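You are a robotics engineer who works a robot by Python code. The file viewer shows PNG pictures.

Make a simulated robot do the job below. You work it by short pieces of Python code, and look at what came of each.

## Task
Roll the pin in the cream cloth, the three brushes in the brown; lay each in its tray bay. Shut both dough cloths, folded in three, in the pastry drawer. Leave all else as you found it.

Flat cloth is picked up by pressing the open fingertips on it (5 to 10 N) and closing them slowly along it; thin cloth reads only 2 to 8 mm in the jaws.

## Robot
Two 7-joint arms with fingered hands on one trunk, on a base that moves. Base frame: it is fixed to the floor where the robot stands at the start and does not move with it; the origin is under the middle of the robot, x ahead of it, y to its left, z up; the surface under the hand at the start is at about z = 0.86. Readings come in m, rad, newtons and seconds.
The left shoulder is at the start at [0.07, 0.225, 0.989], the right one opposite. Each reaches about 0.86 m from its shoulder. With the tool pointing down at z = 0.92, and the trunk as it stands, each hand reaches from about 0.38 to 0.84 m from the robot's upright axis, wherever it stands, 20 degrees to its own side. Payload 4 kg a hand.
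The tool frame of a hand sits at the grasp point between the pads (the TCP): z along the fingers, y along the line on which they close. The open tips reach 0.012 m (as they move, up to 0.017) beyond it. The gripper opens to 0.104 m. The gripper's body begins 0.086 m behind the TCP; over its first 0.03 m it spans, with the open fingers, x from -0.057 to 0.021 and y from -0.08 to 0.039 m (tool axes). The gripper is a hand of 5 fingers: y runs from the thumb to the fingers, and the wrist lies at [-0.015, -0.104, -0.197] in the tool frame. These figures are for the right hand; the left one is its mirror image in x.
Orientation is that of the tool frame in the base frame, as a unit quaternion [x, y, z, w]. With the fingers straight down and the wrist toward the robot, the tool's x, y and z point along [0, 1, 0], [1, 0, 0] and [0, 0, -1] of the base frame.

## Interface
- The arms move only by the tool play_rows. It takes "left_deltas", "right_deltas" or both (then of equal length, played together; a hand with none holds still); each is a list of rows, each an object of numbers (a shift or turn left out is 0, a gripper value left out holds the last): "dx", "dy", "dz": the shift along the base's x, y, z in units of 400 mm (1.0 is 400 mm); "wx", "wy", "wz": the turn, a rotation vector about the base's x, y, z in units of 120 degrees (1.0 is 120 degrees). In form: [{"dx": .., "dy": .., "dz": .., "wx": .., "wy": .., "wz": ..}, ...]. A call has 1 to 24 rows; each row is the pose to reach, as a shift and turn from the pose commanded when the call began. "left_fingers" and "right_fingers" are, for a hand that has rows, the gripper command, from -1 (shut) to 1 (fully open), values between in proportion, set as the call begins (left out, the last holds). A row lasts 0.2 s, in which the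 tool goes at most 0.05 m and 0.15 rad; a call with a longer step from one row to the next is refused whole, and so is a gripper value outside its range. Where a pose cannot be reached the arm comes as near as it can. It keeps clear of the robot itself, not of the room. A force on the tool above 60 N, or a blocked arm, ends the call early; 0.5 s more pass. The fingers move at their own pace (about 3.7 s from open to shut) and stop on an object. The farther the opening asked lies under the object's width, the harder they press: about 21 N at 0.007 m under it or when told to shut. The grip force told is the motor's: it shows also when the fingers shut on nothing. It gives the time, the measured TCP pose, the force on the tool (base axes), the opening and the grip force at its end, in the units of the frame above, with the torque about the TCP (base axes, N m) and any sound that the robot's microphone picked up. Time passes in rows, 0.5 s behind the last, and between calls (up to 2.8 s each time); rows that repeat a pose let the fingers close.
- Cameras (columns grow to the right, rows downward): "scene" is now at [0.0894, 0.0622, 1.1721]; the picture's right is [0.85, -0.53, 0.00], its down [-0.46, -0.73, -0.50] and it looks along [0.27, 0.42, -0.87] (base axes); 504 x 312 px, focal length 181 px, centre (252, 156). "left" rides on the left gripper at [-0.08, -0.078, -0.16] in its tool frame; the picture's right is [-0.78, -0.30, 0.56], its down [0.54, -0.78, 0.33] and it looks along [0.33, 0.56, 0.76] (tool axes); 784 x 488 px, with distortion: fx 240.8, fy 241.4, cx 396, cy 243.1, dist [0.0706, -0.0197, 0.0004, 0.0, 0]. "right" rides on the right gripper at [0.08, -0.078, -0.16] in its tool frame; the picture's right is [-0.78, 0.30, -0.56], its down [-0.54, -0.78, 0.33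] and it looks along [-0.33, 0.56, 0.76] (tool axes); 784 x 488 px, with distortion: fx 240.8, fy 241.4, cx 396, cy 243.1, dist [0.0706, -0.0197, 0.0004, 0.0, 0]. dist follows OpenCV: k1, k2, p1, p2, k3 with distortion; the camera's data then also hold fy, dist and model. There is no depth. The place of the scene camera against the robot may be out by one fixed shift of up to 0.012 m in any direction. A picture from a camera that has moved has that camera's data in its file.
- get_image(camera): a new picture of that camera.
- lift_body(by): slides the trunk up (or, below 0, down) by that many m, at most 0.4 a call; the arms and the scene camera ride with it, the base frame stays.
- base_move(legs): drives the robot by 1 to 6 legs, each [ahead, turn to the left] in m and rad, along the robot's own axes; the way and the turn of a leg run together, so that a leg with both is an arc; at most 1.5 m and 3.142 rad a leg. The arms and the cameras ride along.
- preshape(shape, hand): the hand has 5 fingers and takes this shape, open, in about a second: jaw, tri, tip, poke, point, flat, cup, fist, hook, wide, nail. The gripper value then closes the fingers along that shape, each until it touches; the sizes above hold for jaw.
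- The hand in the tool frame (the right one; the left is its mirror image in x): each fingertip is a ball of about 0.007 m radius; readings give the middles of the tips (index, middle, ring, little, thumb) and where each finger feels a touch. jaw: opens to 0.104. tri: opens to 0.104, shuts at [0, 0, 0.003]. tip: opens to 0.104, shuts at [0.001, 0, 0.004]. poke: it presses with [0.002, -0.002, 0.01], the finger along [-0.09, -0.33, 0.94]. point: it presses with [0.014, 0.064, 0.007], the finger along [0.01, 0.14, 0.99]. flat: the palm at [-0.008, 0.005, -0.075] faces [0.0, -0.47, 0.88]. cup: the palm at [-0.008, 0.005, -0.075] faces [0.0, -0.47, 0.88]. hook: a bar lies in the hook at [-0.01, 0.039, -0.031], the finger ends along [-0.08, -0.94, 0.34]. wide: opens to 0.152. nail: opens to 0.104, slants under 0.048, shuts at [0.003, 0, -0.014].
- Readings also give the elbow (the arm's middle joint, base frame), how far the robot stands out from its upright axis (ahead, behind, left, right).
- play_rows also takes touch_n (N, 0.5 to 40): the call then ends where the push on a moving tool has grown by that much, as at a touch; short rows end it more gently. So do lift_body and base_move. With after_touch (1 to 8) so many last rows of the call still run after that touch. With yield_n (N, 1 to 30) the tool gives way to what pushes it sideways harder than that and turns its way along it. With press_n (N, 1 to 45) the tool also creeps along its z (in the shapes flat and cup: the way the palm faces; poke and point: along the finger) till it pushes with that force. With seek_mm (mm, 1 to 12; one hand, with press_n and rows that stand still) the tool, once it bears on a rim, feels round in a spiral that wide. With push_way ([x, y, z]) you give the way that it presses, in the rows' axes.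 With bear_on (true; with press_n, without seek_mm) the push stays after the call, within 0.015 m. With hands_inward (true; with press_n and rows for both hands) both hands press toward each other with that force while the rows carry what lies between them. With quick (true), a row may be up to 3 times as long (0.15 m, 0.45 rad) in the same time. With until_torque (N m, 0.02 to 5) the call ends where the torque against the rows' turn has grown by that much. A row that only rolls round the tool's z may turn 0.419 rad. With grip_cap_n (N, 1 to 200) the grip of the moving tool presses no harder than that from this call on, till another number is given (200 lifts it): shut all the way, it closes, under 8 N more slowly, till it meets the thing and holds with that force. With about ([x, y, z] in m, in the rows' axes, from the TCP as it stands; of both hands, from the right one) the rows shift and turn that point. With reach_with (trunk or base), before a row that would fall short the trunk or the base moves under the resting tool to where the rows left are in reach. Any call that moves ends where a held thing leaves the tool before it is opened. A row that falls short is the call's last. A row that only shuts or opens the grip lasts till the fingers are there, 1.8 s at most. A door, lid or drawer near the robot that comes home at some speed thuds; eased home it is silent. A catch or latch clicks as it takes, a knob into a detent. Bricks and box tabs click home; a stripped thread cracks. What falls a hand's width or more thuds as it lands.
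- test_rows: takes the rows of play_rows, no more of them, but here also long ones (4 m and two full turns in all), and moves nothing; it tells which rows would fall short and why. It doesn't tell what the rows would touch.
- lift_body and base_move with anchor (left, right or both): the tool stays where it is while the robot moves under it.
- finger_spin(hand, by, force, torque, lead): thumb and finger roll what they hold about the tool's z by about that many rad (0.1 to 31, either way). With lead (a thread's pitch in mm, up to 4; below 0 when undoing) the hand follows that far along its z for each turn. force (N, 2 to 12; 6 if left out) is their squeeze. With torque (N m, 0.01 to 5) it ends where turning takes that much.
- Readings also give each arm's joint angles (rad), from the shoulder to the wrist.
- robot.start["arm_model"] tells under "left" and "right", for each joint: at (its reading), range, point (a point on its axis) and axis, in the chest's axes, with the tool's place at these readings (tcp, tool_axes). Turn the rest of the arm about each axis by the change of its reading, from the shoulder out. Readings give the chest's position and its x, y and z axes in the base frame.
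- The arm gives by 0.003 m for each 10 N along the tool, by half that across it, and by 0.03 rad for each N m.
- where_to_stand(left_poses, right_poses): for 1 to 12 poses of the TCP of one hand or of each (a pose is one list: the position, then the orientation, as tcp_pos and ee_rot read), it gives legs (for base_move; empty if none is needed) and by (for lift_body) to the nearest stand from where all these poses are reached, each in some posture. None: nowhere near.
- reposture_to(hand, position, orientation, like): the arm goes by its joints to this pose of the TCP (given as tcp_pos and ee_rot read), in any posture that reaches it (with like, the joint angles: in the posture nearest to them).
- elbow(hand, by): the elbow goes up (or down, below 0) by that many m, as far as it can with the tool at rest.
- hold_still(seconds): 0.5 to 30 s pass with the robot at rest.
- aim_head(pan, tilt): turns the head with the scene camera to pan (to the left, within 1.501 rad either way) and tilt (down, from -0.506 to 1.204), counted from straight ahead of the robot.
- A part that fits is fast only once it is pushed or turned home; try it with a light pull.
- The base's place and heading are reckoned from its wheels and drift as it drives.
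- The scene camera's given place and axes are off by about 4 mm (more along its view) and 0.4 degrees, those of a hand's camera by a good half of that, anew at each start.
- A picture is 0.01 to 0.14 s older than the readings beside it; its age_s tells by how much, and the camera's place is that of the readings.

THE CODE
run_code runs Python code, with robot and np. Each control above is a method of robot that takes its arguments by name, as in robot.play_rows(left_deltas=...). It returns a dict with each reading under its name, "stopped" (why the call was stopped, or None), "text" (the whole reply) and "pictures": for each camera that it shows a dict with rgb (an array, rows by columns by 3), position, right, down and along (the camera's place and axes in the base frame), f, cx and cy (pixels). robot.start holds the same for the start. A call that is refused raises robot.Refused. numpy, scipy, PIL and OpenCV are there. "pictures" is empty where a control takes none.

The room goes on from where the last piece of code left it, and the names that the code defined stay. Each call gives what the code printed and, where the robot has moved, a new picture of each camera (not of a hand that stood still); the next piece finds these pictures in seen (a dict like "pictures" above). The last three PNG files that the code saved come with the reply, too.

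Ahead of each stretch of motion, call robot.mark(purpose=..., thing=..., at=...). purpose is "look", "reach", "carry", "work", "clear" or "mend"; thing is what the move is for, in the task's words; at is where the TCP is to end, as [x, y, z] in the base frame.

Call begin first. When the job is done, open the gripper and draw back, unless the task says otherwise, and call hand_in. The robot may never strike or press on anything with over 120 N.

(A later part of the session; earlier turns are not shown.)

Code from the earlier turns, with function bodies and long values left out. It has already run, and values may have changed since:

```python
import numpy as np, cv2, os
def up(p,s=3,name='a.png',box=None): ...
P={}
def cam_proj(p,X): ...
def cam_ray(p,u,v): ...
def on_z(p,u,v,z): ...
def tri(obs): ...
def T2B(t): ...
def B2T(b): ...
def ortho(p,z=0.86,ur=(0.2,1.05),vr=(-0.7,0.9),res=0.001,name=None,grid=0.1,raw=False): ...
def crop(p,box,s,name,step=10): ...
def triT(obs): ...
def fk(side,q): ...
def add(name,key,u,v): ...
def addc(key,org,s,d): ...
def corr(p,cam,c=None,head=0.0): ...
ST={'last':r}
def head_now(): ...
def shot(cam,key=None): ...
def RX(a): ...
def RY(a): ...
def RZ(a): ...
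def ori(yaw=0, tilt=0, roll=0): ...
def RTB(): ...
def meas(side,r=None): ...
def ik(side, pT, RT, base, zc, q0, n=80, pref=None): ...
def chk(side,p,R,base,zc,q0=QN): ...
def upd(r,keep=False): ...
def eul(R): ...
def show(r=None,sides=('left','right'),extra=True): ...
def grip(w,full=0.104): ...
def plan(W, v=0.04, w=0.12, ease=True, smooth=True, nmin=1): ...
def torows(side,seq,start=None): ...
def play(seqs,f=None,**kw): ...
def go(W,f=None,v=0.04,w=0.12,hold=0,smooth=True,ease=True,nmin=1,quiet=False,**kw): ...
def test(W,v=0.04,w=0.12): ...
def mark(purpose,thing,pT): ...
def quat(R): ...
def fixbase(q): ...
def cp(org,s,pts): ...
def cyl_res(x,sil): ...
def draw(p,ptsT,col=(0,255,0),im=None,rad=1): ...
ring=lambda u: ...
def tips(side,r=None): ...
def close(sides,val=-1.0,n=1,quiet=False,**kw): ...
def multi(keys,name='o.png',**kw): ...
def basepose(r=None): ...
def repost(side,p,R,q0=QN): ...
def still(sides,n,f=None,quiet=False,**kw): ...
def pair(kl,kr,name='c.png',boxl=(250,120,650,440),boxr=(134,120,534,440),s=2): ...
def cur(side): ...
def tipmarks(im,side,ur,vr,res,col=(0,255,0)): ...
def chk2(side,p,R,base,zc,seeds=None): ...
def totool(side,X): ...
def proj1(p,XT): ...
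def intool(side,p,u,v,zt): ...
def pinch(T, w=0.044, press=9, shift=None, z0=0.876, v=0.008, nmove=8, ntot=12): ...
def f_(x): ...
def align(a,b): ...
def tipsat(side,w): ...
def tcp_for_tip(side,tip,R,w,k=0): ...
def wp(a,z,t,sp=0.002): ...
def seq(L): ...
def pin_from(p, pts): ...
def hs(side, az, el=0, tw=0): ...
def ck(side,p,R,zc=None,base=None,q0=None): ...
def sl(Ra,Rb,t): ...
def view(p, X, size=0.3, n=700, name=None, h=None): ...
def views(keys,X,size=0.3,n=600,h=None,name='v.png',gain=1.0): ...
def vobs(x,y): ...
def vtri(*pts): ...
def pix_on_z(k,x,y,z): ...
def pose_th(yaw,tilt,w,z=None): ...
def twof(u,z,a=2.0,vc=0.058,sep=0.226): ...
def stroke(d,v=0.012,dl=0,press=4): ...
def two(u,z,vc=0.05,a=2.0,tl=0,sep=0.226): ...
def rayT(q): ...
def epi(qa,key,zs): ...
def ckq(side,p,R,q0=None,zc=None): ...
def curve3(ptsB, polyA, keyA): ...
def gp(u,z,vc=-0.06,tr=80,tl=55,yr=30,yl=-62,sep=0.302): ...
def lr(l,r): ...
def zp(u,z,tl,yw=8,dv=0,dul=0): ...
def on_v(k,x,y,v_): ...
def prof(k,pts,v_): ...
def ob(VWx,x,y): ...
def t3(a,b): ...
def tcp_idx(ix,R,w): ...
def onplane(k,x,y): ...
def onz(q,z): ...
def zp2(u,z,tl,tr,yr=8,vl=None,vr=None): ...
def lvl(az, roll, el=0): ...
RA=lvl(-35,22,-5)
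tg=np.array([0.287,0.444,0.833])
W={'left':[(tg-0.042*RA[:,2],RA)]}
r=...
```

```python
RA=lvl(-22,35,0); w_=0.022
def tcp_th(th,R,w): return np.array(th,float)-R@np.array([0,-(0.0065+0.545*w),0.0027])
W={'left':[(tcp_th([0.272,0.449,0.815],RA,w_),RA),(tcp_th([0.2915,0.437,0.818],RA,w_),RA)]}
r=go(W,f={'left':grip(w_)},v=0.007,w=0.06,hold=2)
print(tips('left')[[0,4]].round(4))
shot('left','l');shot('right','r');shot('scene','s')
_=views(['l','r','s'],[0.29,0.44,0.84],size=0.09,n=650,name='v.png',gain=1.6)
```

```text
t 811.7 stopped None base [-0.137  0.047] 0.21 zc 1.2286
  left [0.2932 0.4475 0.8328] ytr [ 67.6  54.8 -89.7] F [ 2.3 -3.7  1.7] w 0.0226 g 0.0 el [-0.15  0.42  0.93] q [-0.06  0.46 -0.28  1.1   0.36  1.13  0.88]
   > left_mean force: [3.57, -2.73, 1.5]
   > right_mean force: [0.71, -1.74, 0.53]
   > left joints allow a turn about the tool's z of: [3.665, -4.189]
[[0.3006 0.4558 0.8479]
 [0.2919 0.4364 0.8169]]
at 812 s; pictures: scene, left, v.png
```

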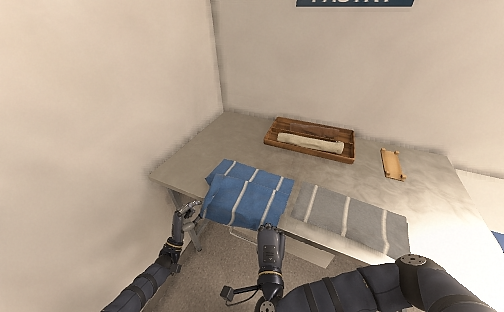

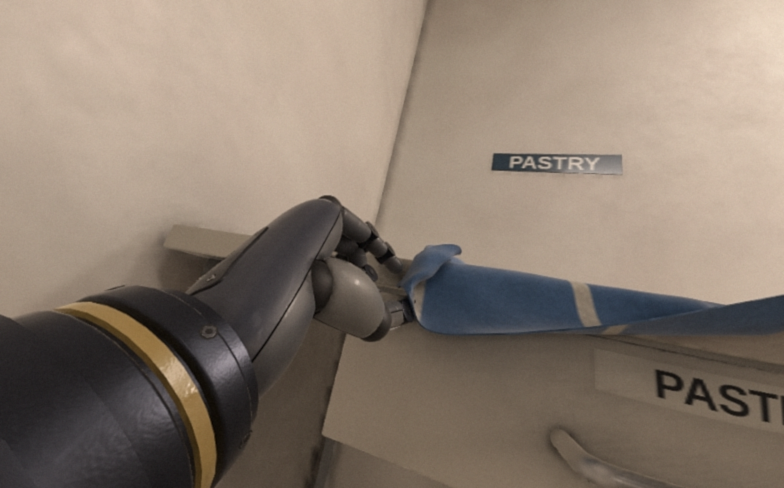

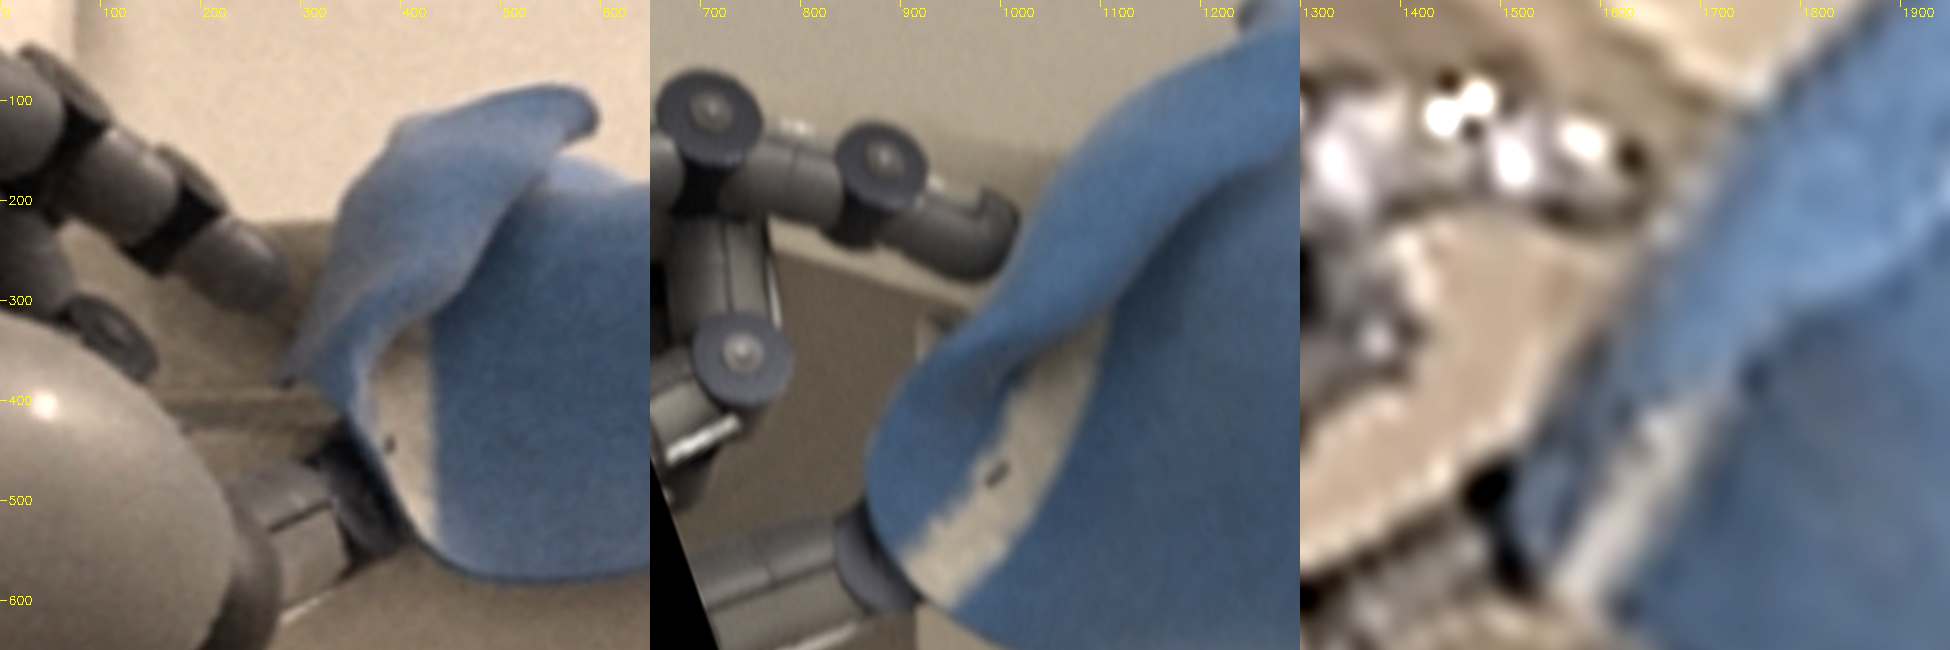

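```python
p,R=cur('left')
rows=[(p+np.array([0.0,-0.001,0.007])*min(1,(i+1)/3),R) for i in range(8)]
r=play({'left':rows},{'left':-1}); show(r,('left',))
r=go({'left':[([0.283,0.462,0.85],lvl(-18,25,-3)),([0.28,0.485,0.878],lvl(-12,10,-15))]},v=0.008,w=0.06)
shot('left','l');shot('right','r');shot('scene','s')
_=views(['l','r','s'],[0.30,0.47,0.87],size=0.16,n=650,name='v.png',gain=1.6)
```

```text
t 813.8 stopped None base [-0.137  0.047] 0.21 zc 1.2286
  left [0.2937 0.4468 0.8397] ytr [ 67.6  54.8 -89.7] F [ 3.  -4.1 -0.6] w 0.0 g 21.6 el [-0.15  0.42  0.93] q [-0.08  0.47 -0.27  1.13  0.36  1.11  0.87]
   > left_mean force: [4.1, -2.91, -0.54]
   > right_mean force: [0.72, -1.77, 0.55]
   > left joints allow a turn about the tool's z of: [3.665, -4.014]
t 816.4 stopped None base [-0.137  0.047] 0.21 zc 1.2286
  left [0.2788 0.4853 0.8784] ytr [ 22.6  72.1 -33.3] F [ 2.1 -2.7 -0.8] w 0.0 g 20.9 el [-0.2   0.46  0.97] q [-0.26  0.64 -0.11  1.46  0.27  0.84  0.54]
   > left joints allow a turn about the tool's z of: [3.84, -1.396]
at 817 s; pictures: scene, left, v.png
```

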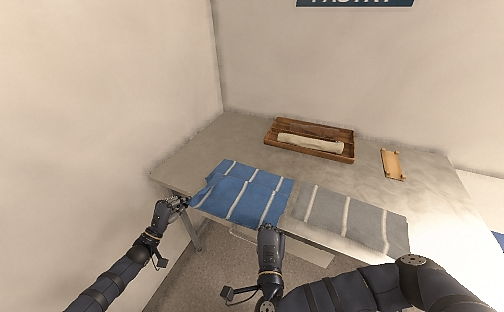

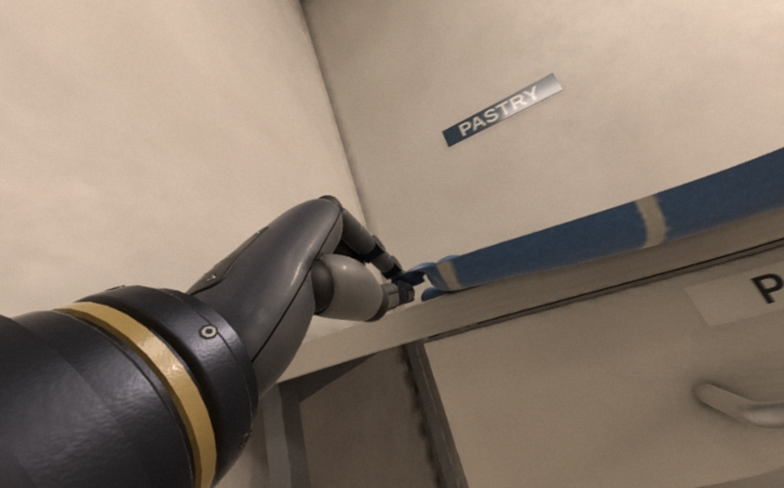

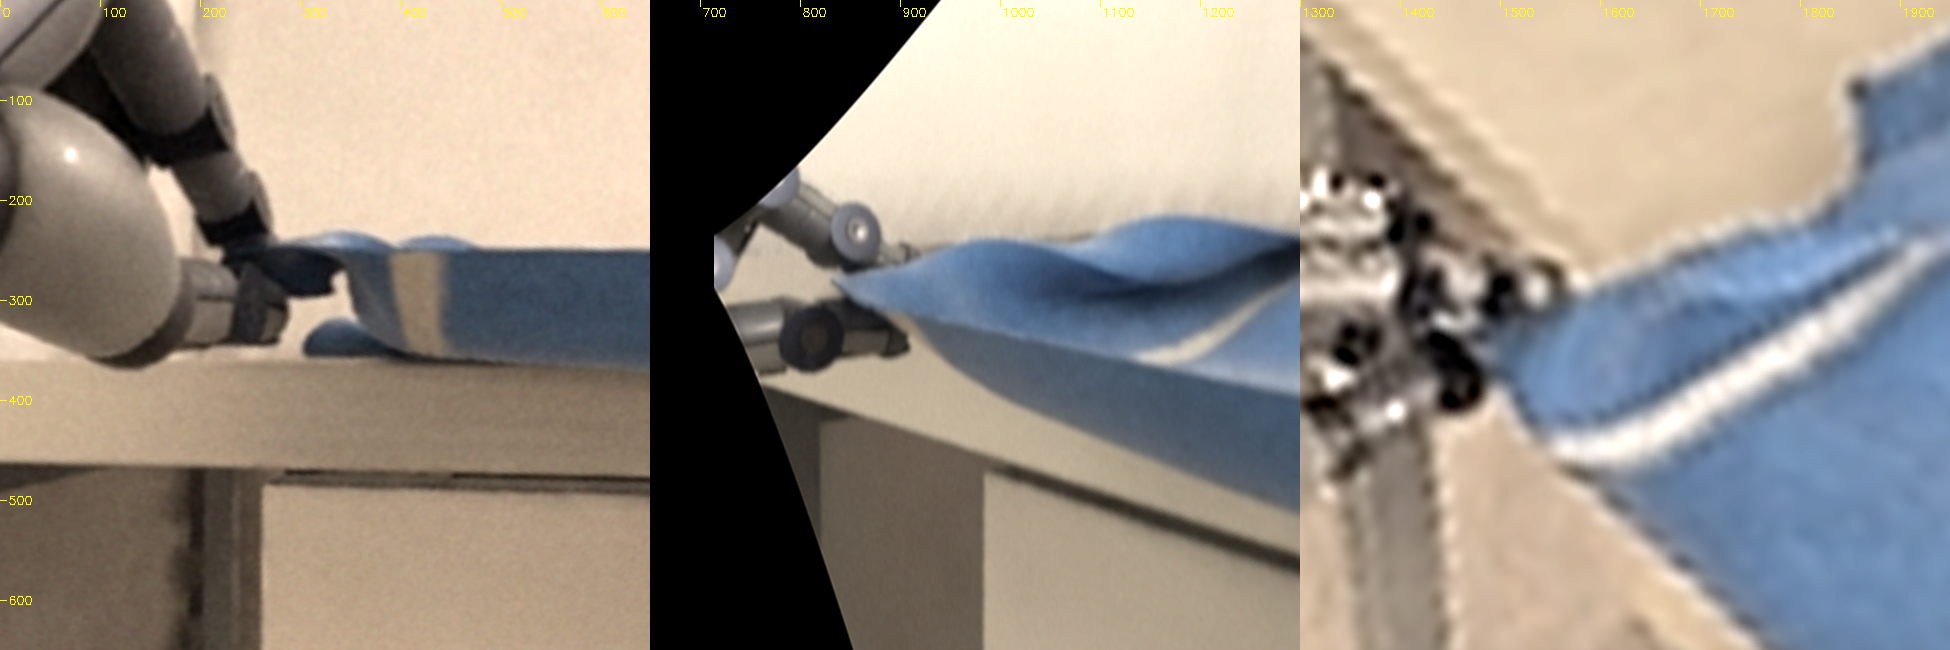

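```python
vL,vR=0.480,0.182
zq=[(0.33,0.93,62,47,16),(0.40,1.02,48,40,12),(0.43,1.11,38,34,10),(0.395,1.19,34,32,10),(0.348,1.232,32,32,12)]
W=seq([zp2(*q) for q in zq])
r=test(W,v=0.025)
if 'every row is in reach' in r['text']:
    mark('mend','blue dough cloth',[0.348,0.33,1.232])
    r=go(W,v=0.025,hold=2)
    shot('left','l');shot('right','r');shot('scene','s')
    _=views(['s','l','r'],[0.42,0.33,0.92],size=0.5,n=650,name='v.png',gain=1.4)
```

```text
TEST 19 every row is in reach
left fingertips at the last pose, as now bent (base frame): [[0.181, 0.567, 1.231], [0.14, 0.569, 1.281], [0.133, 0.584, 1.285], [0.126, 0.595, 1.288], [0.17, 0.565, 1.224]]
right fingertips at the last pose, as now bent (base frame): [[0.275, 0.29, 1.23], [0.247, 0.261, 1.281], [0.251, 0.244, 1.284], [0.253, 0.232, 1.289], [0.269, 0.281, 1.225]]
t 824.3 stopped None base [-0.137  0.047] 0.21 zc 1.2282
  left [0.3497 0.4797 1.2316] ytr [-8.3 32.1 -0.1] F [ 1.9 -0.1 -0.9] w 0.0 g 21.1 el [-0.11  0.61  1.22] q [ 1.27  1.39 -0.85  1.98  1.38 -0.81  0.31]
  right [0.3492 0.1814 1.2316] ytr [12.3 31.7 -0.3] F [-0.6 -0.6  0.3] w 0.0 g 21.0 el [ 0.31 -0.14  1.27] q [ 1.67  0.21 -1.26  2.08  0.56 -1.98  1.46]
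   > left_mean force: [1.98, 0.44, -0.91]
   > right_mean force: [-0.73, -0.93, 0.4]
   > left joints allow a turn about the tool's z of: [3.142, -2.618]
   > right joints allow a turn about the tool's z of: [1.396, -4.363]
at 825 s; pictures: scene, right, left, v.png
```

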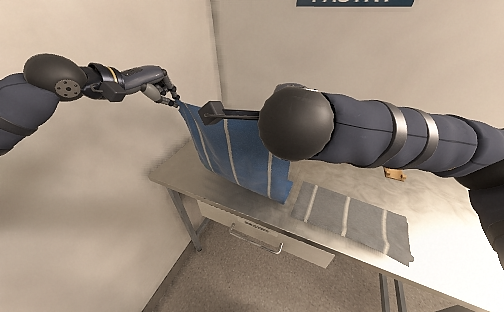

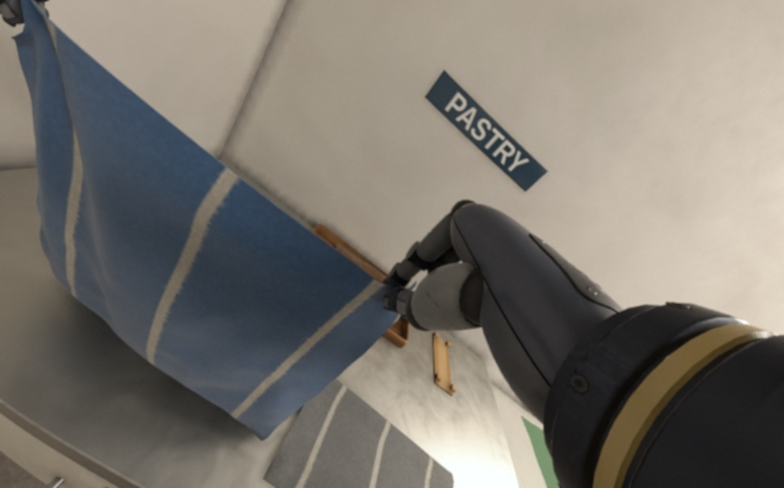

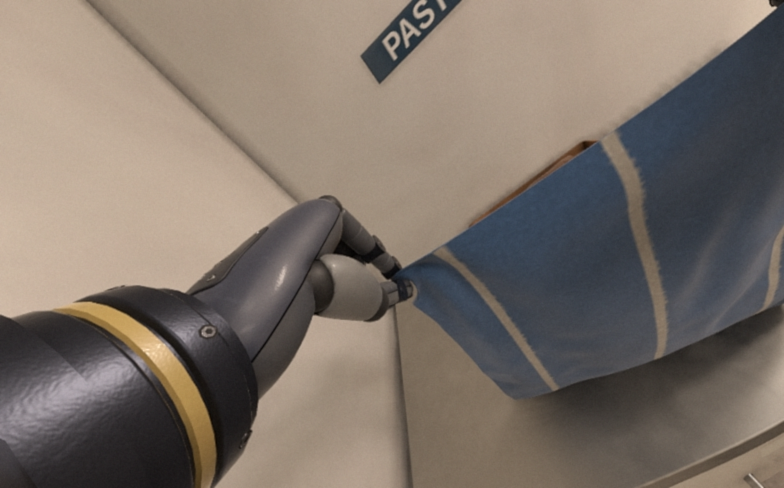

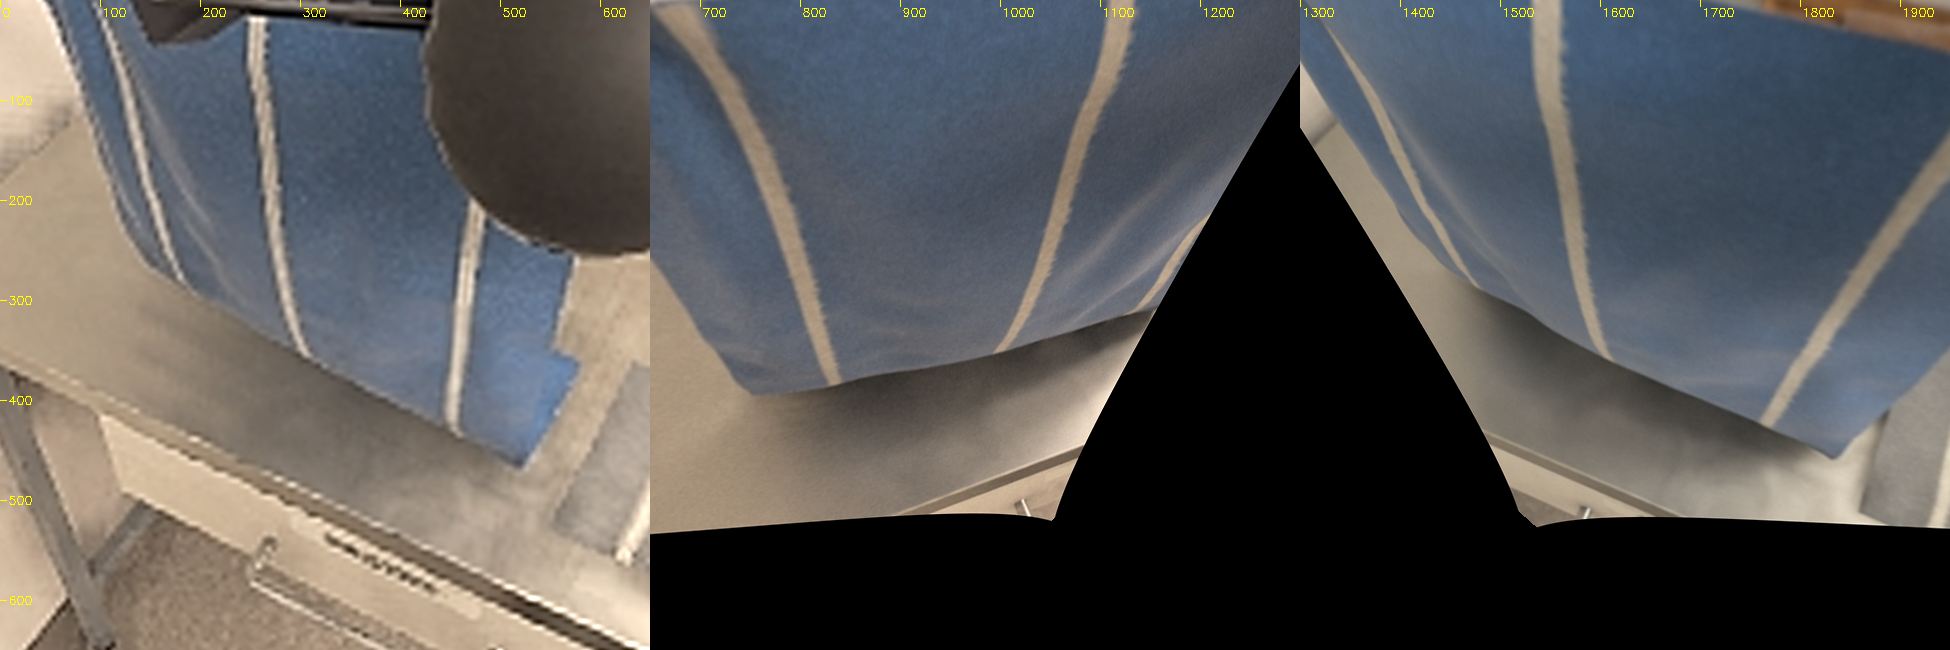

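```python
print('far right corner',onz((577,360),0.863))
print('bend s3',vtri((455,432),(1140,311),(1768,426)))
print('bend s2',vtri((303,355),(1003,350),(1605,356)))
print('bend s1',vtri((183,281),(830,384),(1473,286)))
print('bend left',vtri((145,257),(752,393),(1440,262)))
print('bend right',vtri((524,468),(1832,458)))
print('top s1',triT([(P['l'],439,251),(P['r'],46,18)]),'top s2',triT([(P['l'],610,137),(P['r'],230,173)]))
_=views(['l','r'],cur('left')[0]+np.array([0,-0.01,-0.02]),size=0.12,n=600,name='w.png',gain=1.6)
```

```text
far right corner [0.53  0.152 0.863]
bend s3 (array([0.3853, 0.2034, 0.9118]), array([1.4, 4.1, 1.5]))
bend s2 (array([0.3792, 0.3248, 0.9362]), array([1.4, 4.2, 2.9]))
bend s1 (array([0.3994, 0.446 , 0.9338]), array([0.6, 2.9, 3.3]))
bend left (array([0.4245, 0.5019, 0.9109]), array([0.4, 3.3, 3.2]))
bend right (array([0.3938, 0.1524, 0.8843]), array([0.2, 0.5]))
top s1 (array([0.3338, 0.4349, 1.2444]), array([0.7, 0.9])) top s2 (array([0.3357, 0.3168, 1.237 ]), array([2.1, 1.9]))
at 825 s; pictures: w.png
```

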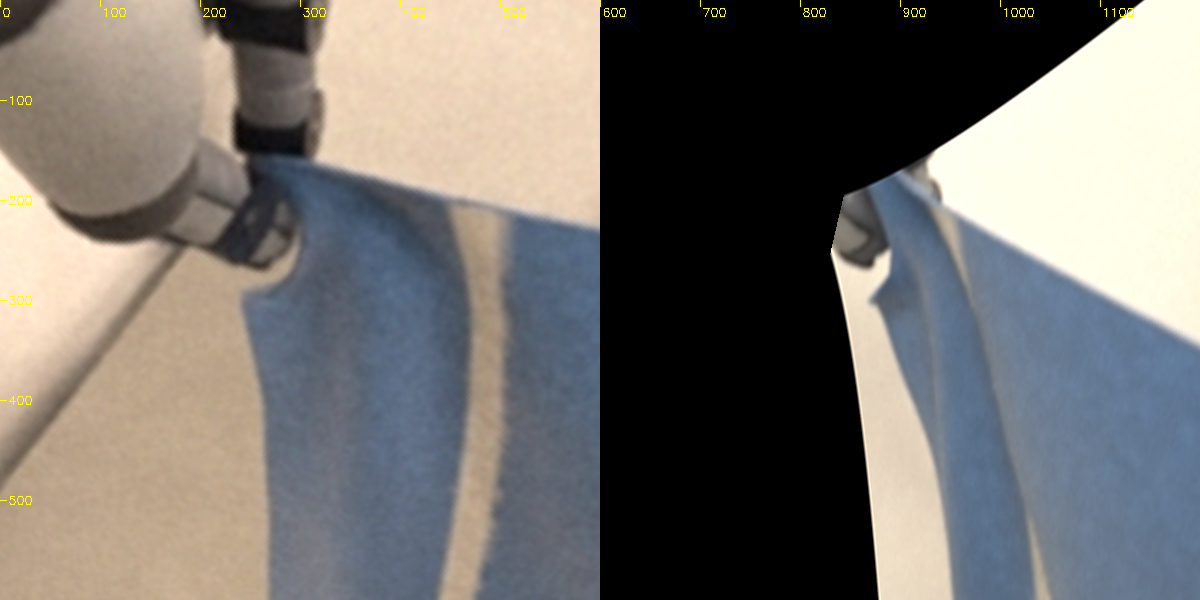

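```python
def zq2(u,z,t,yr=8,dul=0.005,dzl=-0.012): return {'left':([u+dul,vL,z+dzl],ori(-8,t)),'right':([u,vR,z],ori(yr,t))}
vL,vR=0.481,0.181
zq=[(0.344,1.219,32,15,-0.002),(0.364,1.207,32,14,0.002),(0.44,1.133,30,10),(0.508,1.065,30),(0.549,1.043,30)]
W=seq([zq2(*q) for q in zq])
r=test(W,v=0.02)
if 'every row is in reach' in r['text']:
    mark('work','blue dough cloth',[0.38,0.33,0.893])
    r=go(W,v=0.02,hold=1)
    shot('left','l');shot('right','r');shot('scene','s')
    multi(['s'],z=0.868,ur=(0.28,0.65),vr=(0.08,0.58),res=0.0005,grid=0.05,name='o.png')
```

```text
TEST 17 every row is in reach
left fingertips at the last pose, as now bent (base frame): [[0.373, 0.633, 1.03], [0.335, 0.637, 1.082], [0.327, 0.651, 1.086], [0.321, 0.662, 1.089], [0.365, 0.632, 1.026]]
right fingertips at the last pose, as now bent (base frame): [[0.464, 0.354, 1.042], [0.436, 0.327, 1.093], [0.438, 0.31, 1.097], [0.44, 0.298, 1.101], [0.458, 0.344, 1.037]]
t 829.3 stopped None base [-0.137  0.047] 0.21 zc 1.2293
  left [0.5524 0.4814 1.0312] ytr [-7.9 29.9  0.3] F [ 3.1 -1.7 -0.4] w 0.0 g 21.0 el [0.06 0.55 1.14] q [ 1.14  0.79 -1.06  1.23  1.21 -0.48  0.01]
  right [0.5482 0.1816 1.0428] ytr [ 7.8 30.1 -0.1] F [-1.  -1.1 -0.6] w 0.0 g 21.1 el [ 0.31 -0.16  1.17] q [ 1.39  0.29 -1.54  1.52  0.24 -1.32  1.49]
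   > left joints allow a turn about the tool's z of: [0.0, 0.0]
   > right joints allow a turn about the tool's z of: [1.745, -1.047]
at 829 s; pictures: scene, right, left, o.png
```

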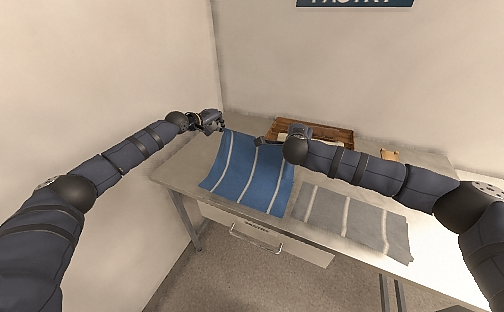

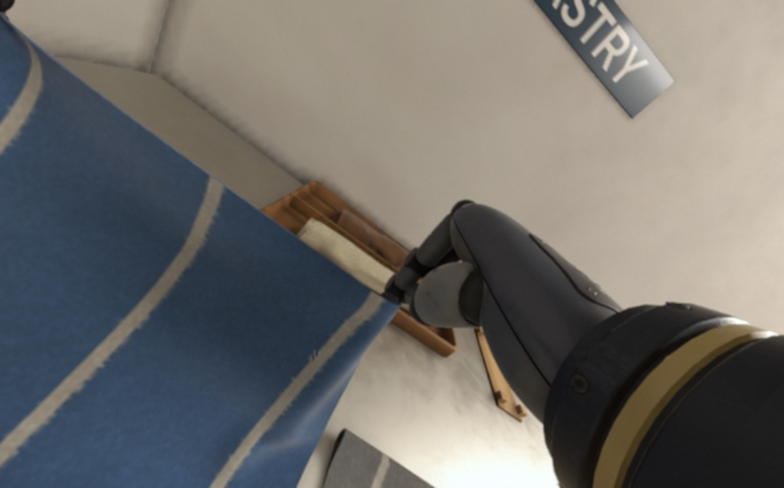

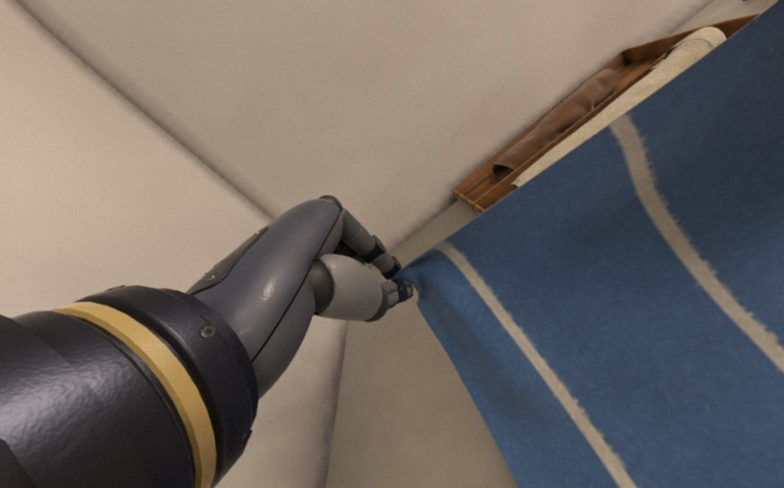

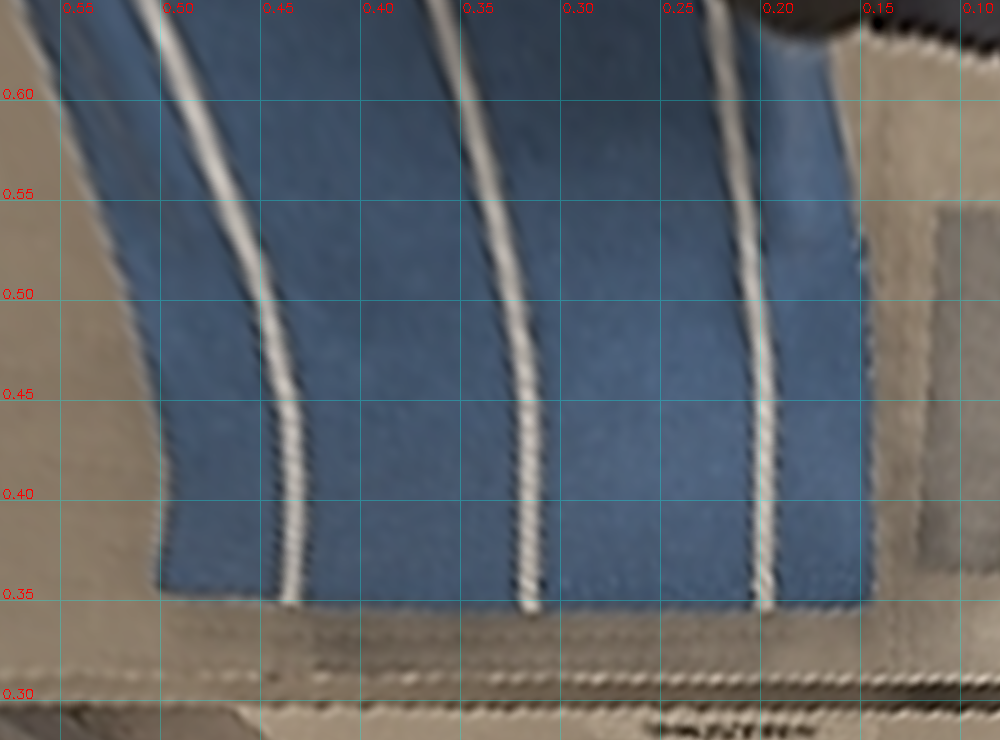

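```python
_=views(['r','s'],cur('right')[0]+np.array([0,0.0,-0.02]),size=0.12,n=600,name='w.png',gain=1.6)
_=views(['s','r'],[0.50,0.15,0.87],size=0.2,n=700,name='v.png',gain=1.5)
```

```text
at 829 s; pictures: w.png, v.png
```

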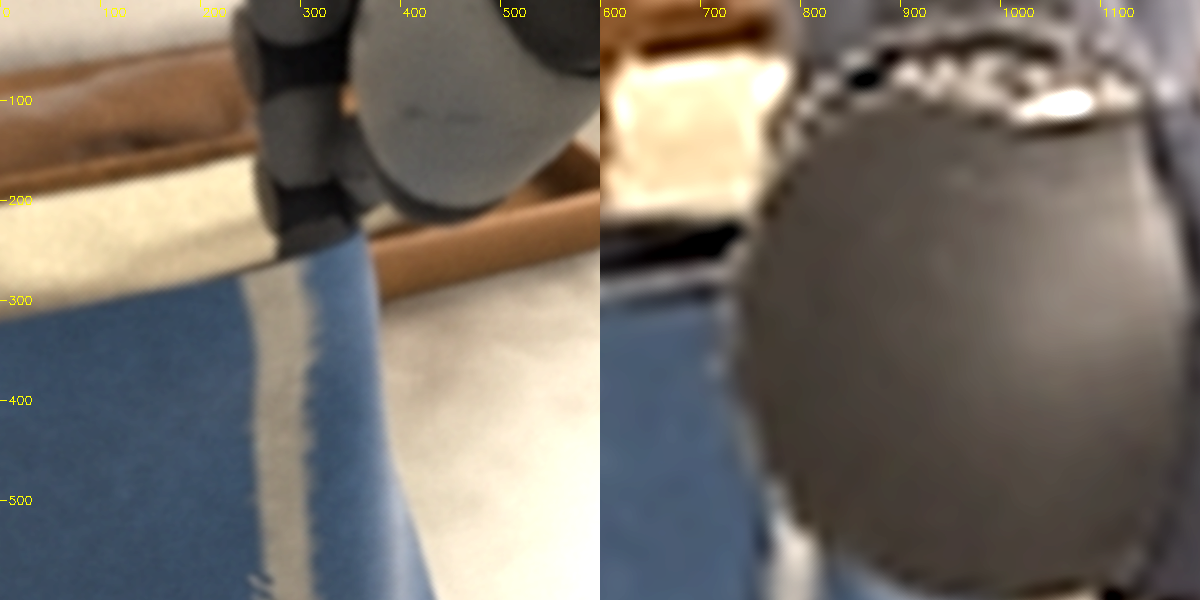

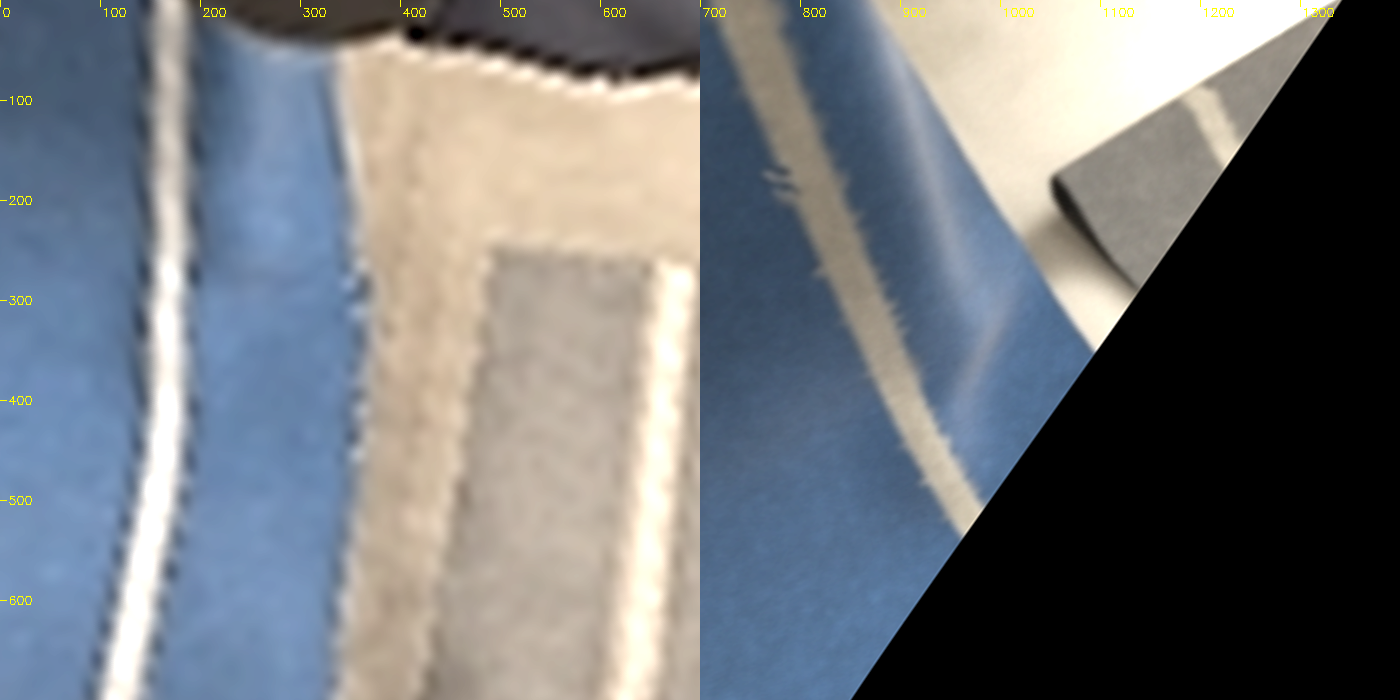

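```python
print(np.round(ST['last']['right_fingertips'],4), np.round(ST['last']['left_fingertips'],4))
zq=[(0.531,1.033,30,8,0.006,-0.012),(0.497,1.017,33,8,0.008,-0.010),(0.434,0.957,42,10,0.011,-0.006),(0.381,0.906,48,14,0.014,-0.002),(0.362,0.889,46,14,0.015,0.0)]
W=seq([zq2(*q) for q in zq])
r=test(W,v=0.018)
if 'every row is in reach' in r['text']:
    r=go(W,v=0.018,hold=1)
    shot('left','l');shot('right','r');shot('scene','s')
    multi(['s'],z=0.868,ur=(0.28,0.65),vr=(0.08,0.58),res=0.0005,grid=0.05,name='o.png')
```

```text
[[ 0.0049 -0.0148 -0.0046]
 [-0.0093 -0.0001 -0.0596]
 [-0.0249 -0.0049 -0.0653]
 [-0.037  -0.0057 -0.0713]
 [-0.0085  0.0068 -0.0022]] [[-0.0027  0.0036  0.0037]
 [ 0.0092 -0.002  -0.0588]
 [ 0.025  -0.0041 -0.0655]
 [ 0.0366 -0.0056 -0.0698]
 [-0.0005 -0.005   0.0032]]
TEST 15 every row is in reach
left fingertips at the last pose, as now bent (base frame): [[0.207, 0.576, 0.889], [0.157, 0.577, 0.929], [0.148, 0.592, 0.931], [0.141, 0.603, 0.933], [0.2, 0.576, 0.884]]
right fingertips at the last pose, as now bent (base frame): [[0.27, 0.285, 0.881], [0.253, 0.257, 0.93], [0.255, 0.24, 0.931], [0.258, 0.227, 0.934], [0.291, 0.284, 0.896]]
t 833.0 stopped None base [-0.137  0.047] 0.21 zc 1.2285
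  left [0.3779 0.481  0.8894] ytr [-7.8 46.2 -0.3] F [ 3.9 -0.6  0.6] w 0.0 g 21.0 el [-0.13  0.54  1.03] q [ 0.1   0.93 -0.44  1.64  0.59  0.1   0.3 ]
  right [0.362  0.1805 0.8888] ytr [14.  46.  -0.1] F [ 0.2 -1.8  1. ] w 0.0 g 2.8 el [ 0.26 -0.16  1.05] q [ 1.03  0.24 -1.94  1.81 -0.5  -1.7   1.89]
   > left joints allow a turn about the tool's z of: [4.538, -1.047]
   > right joints allow a turn about the tool's z of: [1.396, -2.094]
at 833 s; pictures: scene, right, left, o.png
```

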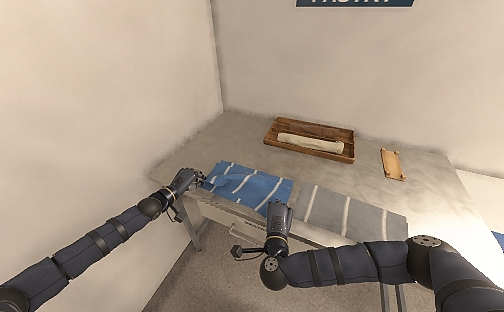

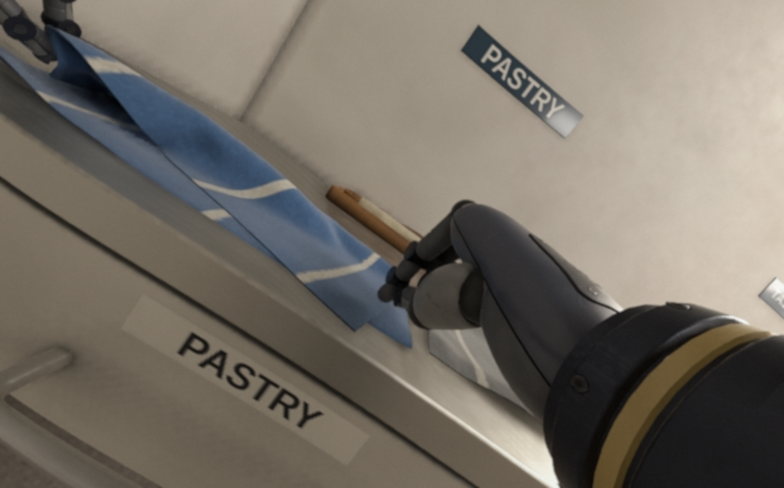

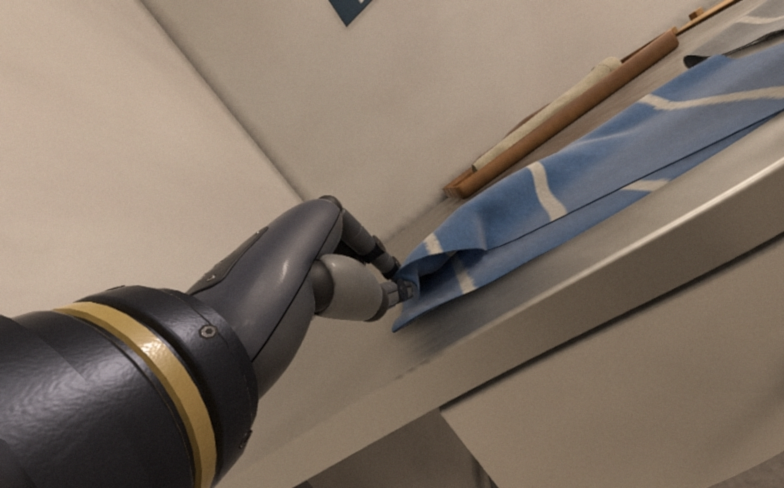

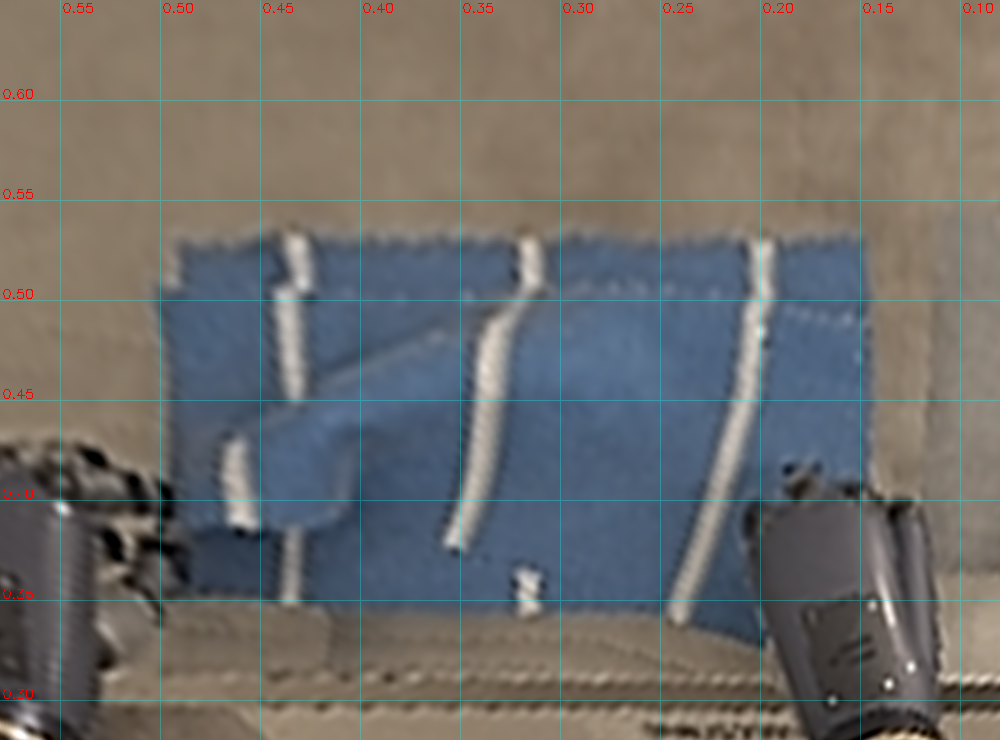

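```python
mark('mend','blue dough cloth',[0.335,0.2,0.875])
W={'left':[([0.36,0.482,0.895],ori(-8,46)),([0.348,0.483,0.892],ori(-8,46))],'right':[([0.365,0.185,0.925],ori(16,35)),([0.37,0.20,0.945],ori(18,18))]}
r=test(W,v=0.015)
if 'every row is in reach' in r['text']:
    r=go(W,v=0.015,quiet=True)
    r=upd(robot.preshape(shape='jaw',hand='right')); show()
    shot('left','l');shot('right','r');shot('scene','s')
    multi(['s','r'],z=0.866,ur=(0.28,0.58),vr=(0.08,0.58),res=0.0005,grid=0.05,name='o.png')
```

```text
TEST 6 every row is in reach
left fingertips at the last pose, as now bent (base frame): [[0.178, 0.568, 0.892], [0.128, 0.57, 0.932], [0.119, 0.584, 0.934], [0.112, 0.595, 0.936], [0.171, 0.568, 0.886]]
right fingertips at the last pose, as now bent (base frame): [[0.278, 0.311, 0.944], [0.275, 0.291, 0.995], [0.281, 0.275, 1.002], [0.285, 0.263, 1.006], [0.29, 0.306, 0.946]]
t 835.6 stopped None base [-0.137  0.047] 0.21 zc 1.2286
  left [0.3481 0.483  0.8919] ytr [-8.2 45.9  0.3] F [ 3.3 -0.4  1.9] w 0.0 g 21.0 el [-0.16  0.54  1.03] q [-0.04  0.96 -0.33  1.72  0.6   0.1   0.29]
  right [0.3701 0.2004 0.9457] ytr [18.1 18.2  0.3] F [-0.2  0.1  0.6] w 0.0959 g 0.0 el [ 0.29 -0.17  1.12] q [ 1.22  0.29 -1.62  1.91  0.24 -1.52  1.58]
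at 836 s; pictures: scene, right, left, o.png
```

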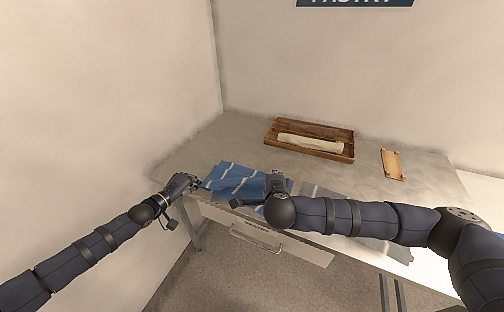

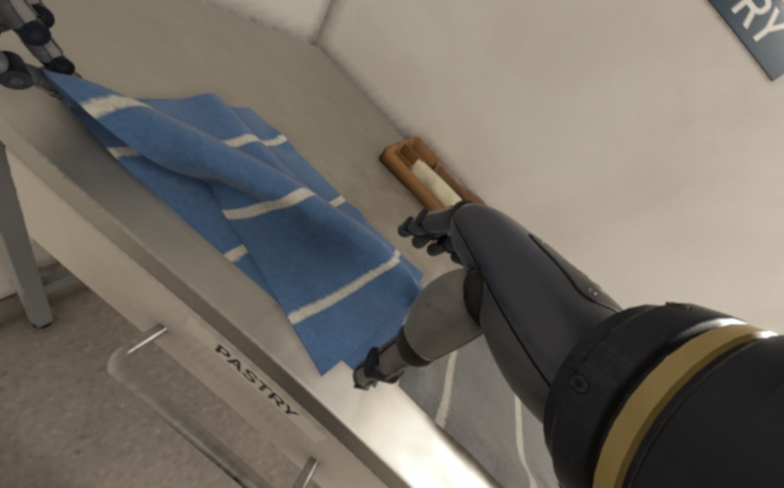

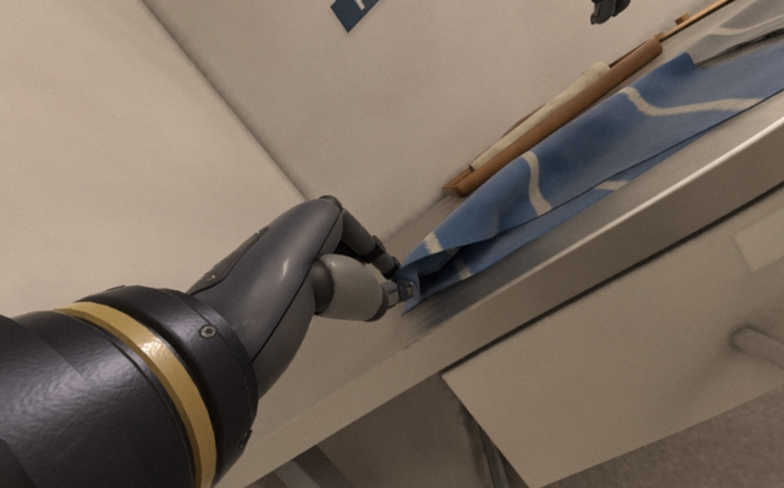

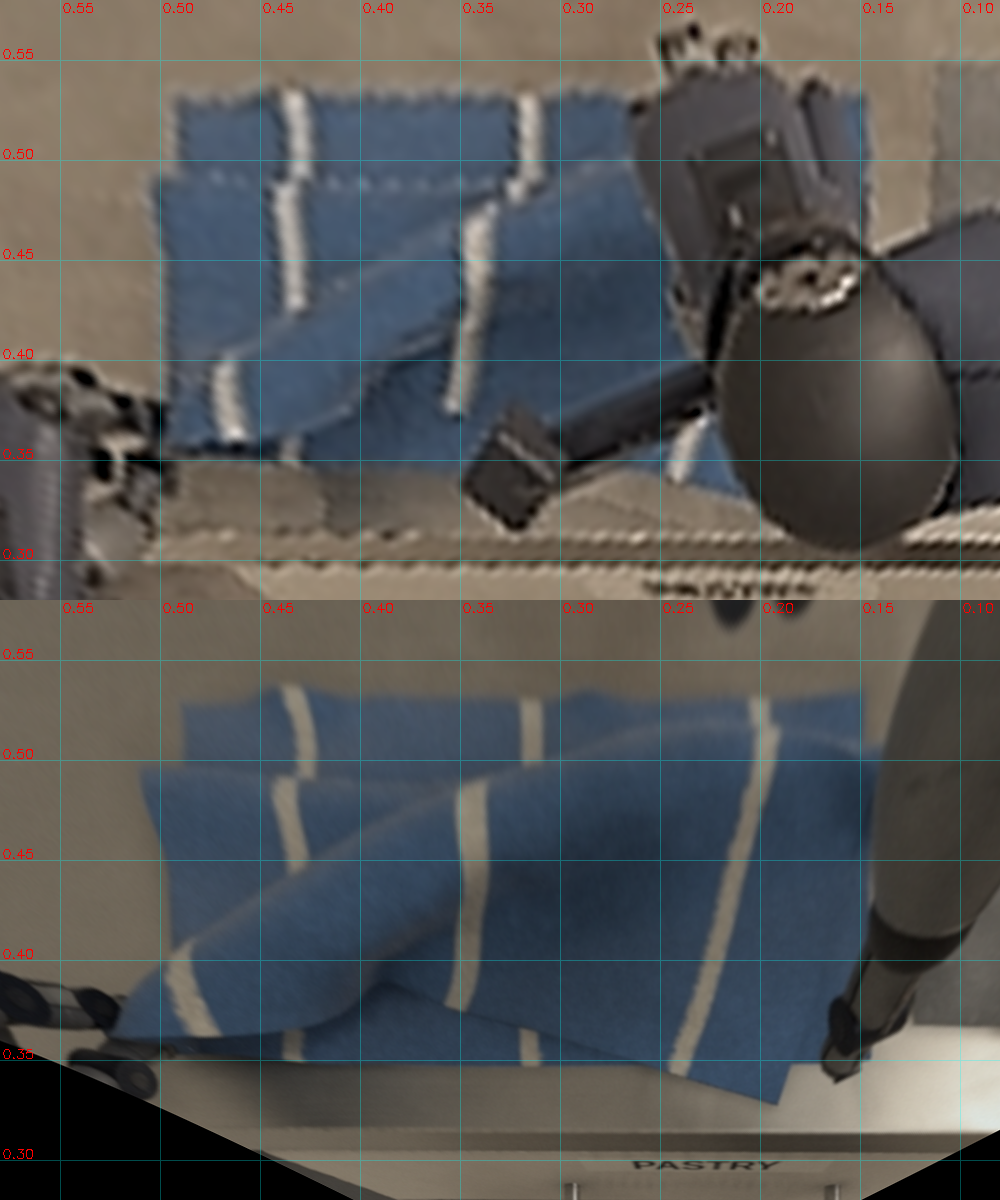

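```python
RD=ori(8,12,-14); w_=0.035
t0=tcp_for_tip('right',[0.3385,0.203,0.872],RD,w_)
print((tipsat('right',w_)@RD.T+t0).round(3))
ck('right',t0,RD); ck('right',t0+np.array([0,-0.04,0]),RD)
W={'right':[(t0+np.array([0,0,0.03]),RD),(t0,RD)],'left':[([0.354,0.482,0.895],ori(-8,46)),([0.358,0.482,0.895],ori(-8,46))]}
r=test(W,v=0.012)
if 'every row is in reach' in r['text']:
    r=go({s:W[s][:1] for s in W},f={'right':grip(w_)},v=0.012,hold=3,quiet=True)
    r=go({s:W[s][1:] for s in W},v=0.008,quiet=True)
    r=still(('right',),5,press_n=4,push_way=[0,0,-1]); print(tips('right').round(4))
    shot('left','l');shot('right','r');shot('scene','s')
    _=views(['r','l'],[0.34,0.2,0.865],size=0.14,n=700,name='v.png',gain=1.5)
```

```text
[[0.338 0.203 0.872]
 [0.34  0.186 0.876]
 [0.341 0.172 0.884]
 [0.34  0.16  0.901]
 [0.29  0.191 0.864]]
right [0.314 0.195 0.872] q [ 0.71  0.01 -1.34  1.7  -0.2  -1.89  1.21] err 0.0 0.0 el [ 0.19 -0.1   0.98] m 0.11
right [0.314 0.155 0.872] q [ 0.67  0.12 -1.31  1.83 -0.23 -1.9   1.18] err 0.0 0.0 el [ 0.19 -0.14  0.97] m 0.1
TEST 10 every row is in reach
left fingertips at the last pose, as now bent (base frame): [[0.188, 0.57, 0.895], [0.138, 0.572, 0.935], [0.129, 0.587, 0.937], [0.122, 0.598, 0.939], [0.181, 0.57, 0.889]]
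right fingertips at the last pose, as now bent (base frame): [[0.284, 0.318, 0.879], [0.291, 0.302, 0.883], [0.298, 0.288, 0.891], [0.293, 0.275, 0.91], [0.182, 0.258, 0.858]]
t 840.7 stopped None base [-0.137  0.047] 0.21 zc 1.2285
  right [0.3144 0.1947 0.8673] ytr [  7.8  12.2 -13.6] F [-0.7 -0.7  4.6] w 0.0347 g 0.1 el [ 0.26 -0.09  1.07] q [ 1.09  0.03 -1.72  1.69  0.27 -1.87  1.66]
   > left_mean force: [5.14, -0.41, -0.53]
   > right_mean force: [0.42, -1.48, 1.1]
   > right_touch: [[0.0084, 0.0247, 0.0113], -, -, -, -]
   > right joints allow a turn about the tool's z of: [1.047, -3.491]
[[0.3379 0.2033 0.8674]
 [0.3399 0.1863 0.8717]
 [0.3403 0.1704 0.8791]
 [0.3409 0.1612 0.8936]
 [0.2899 0.1909 0.8589]]
at 841 s; pictures: scene, right, left, v.png
```

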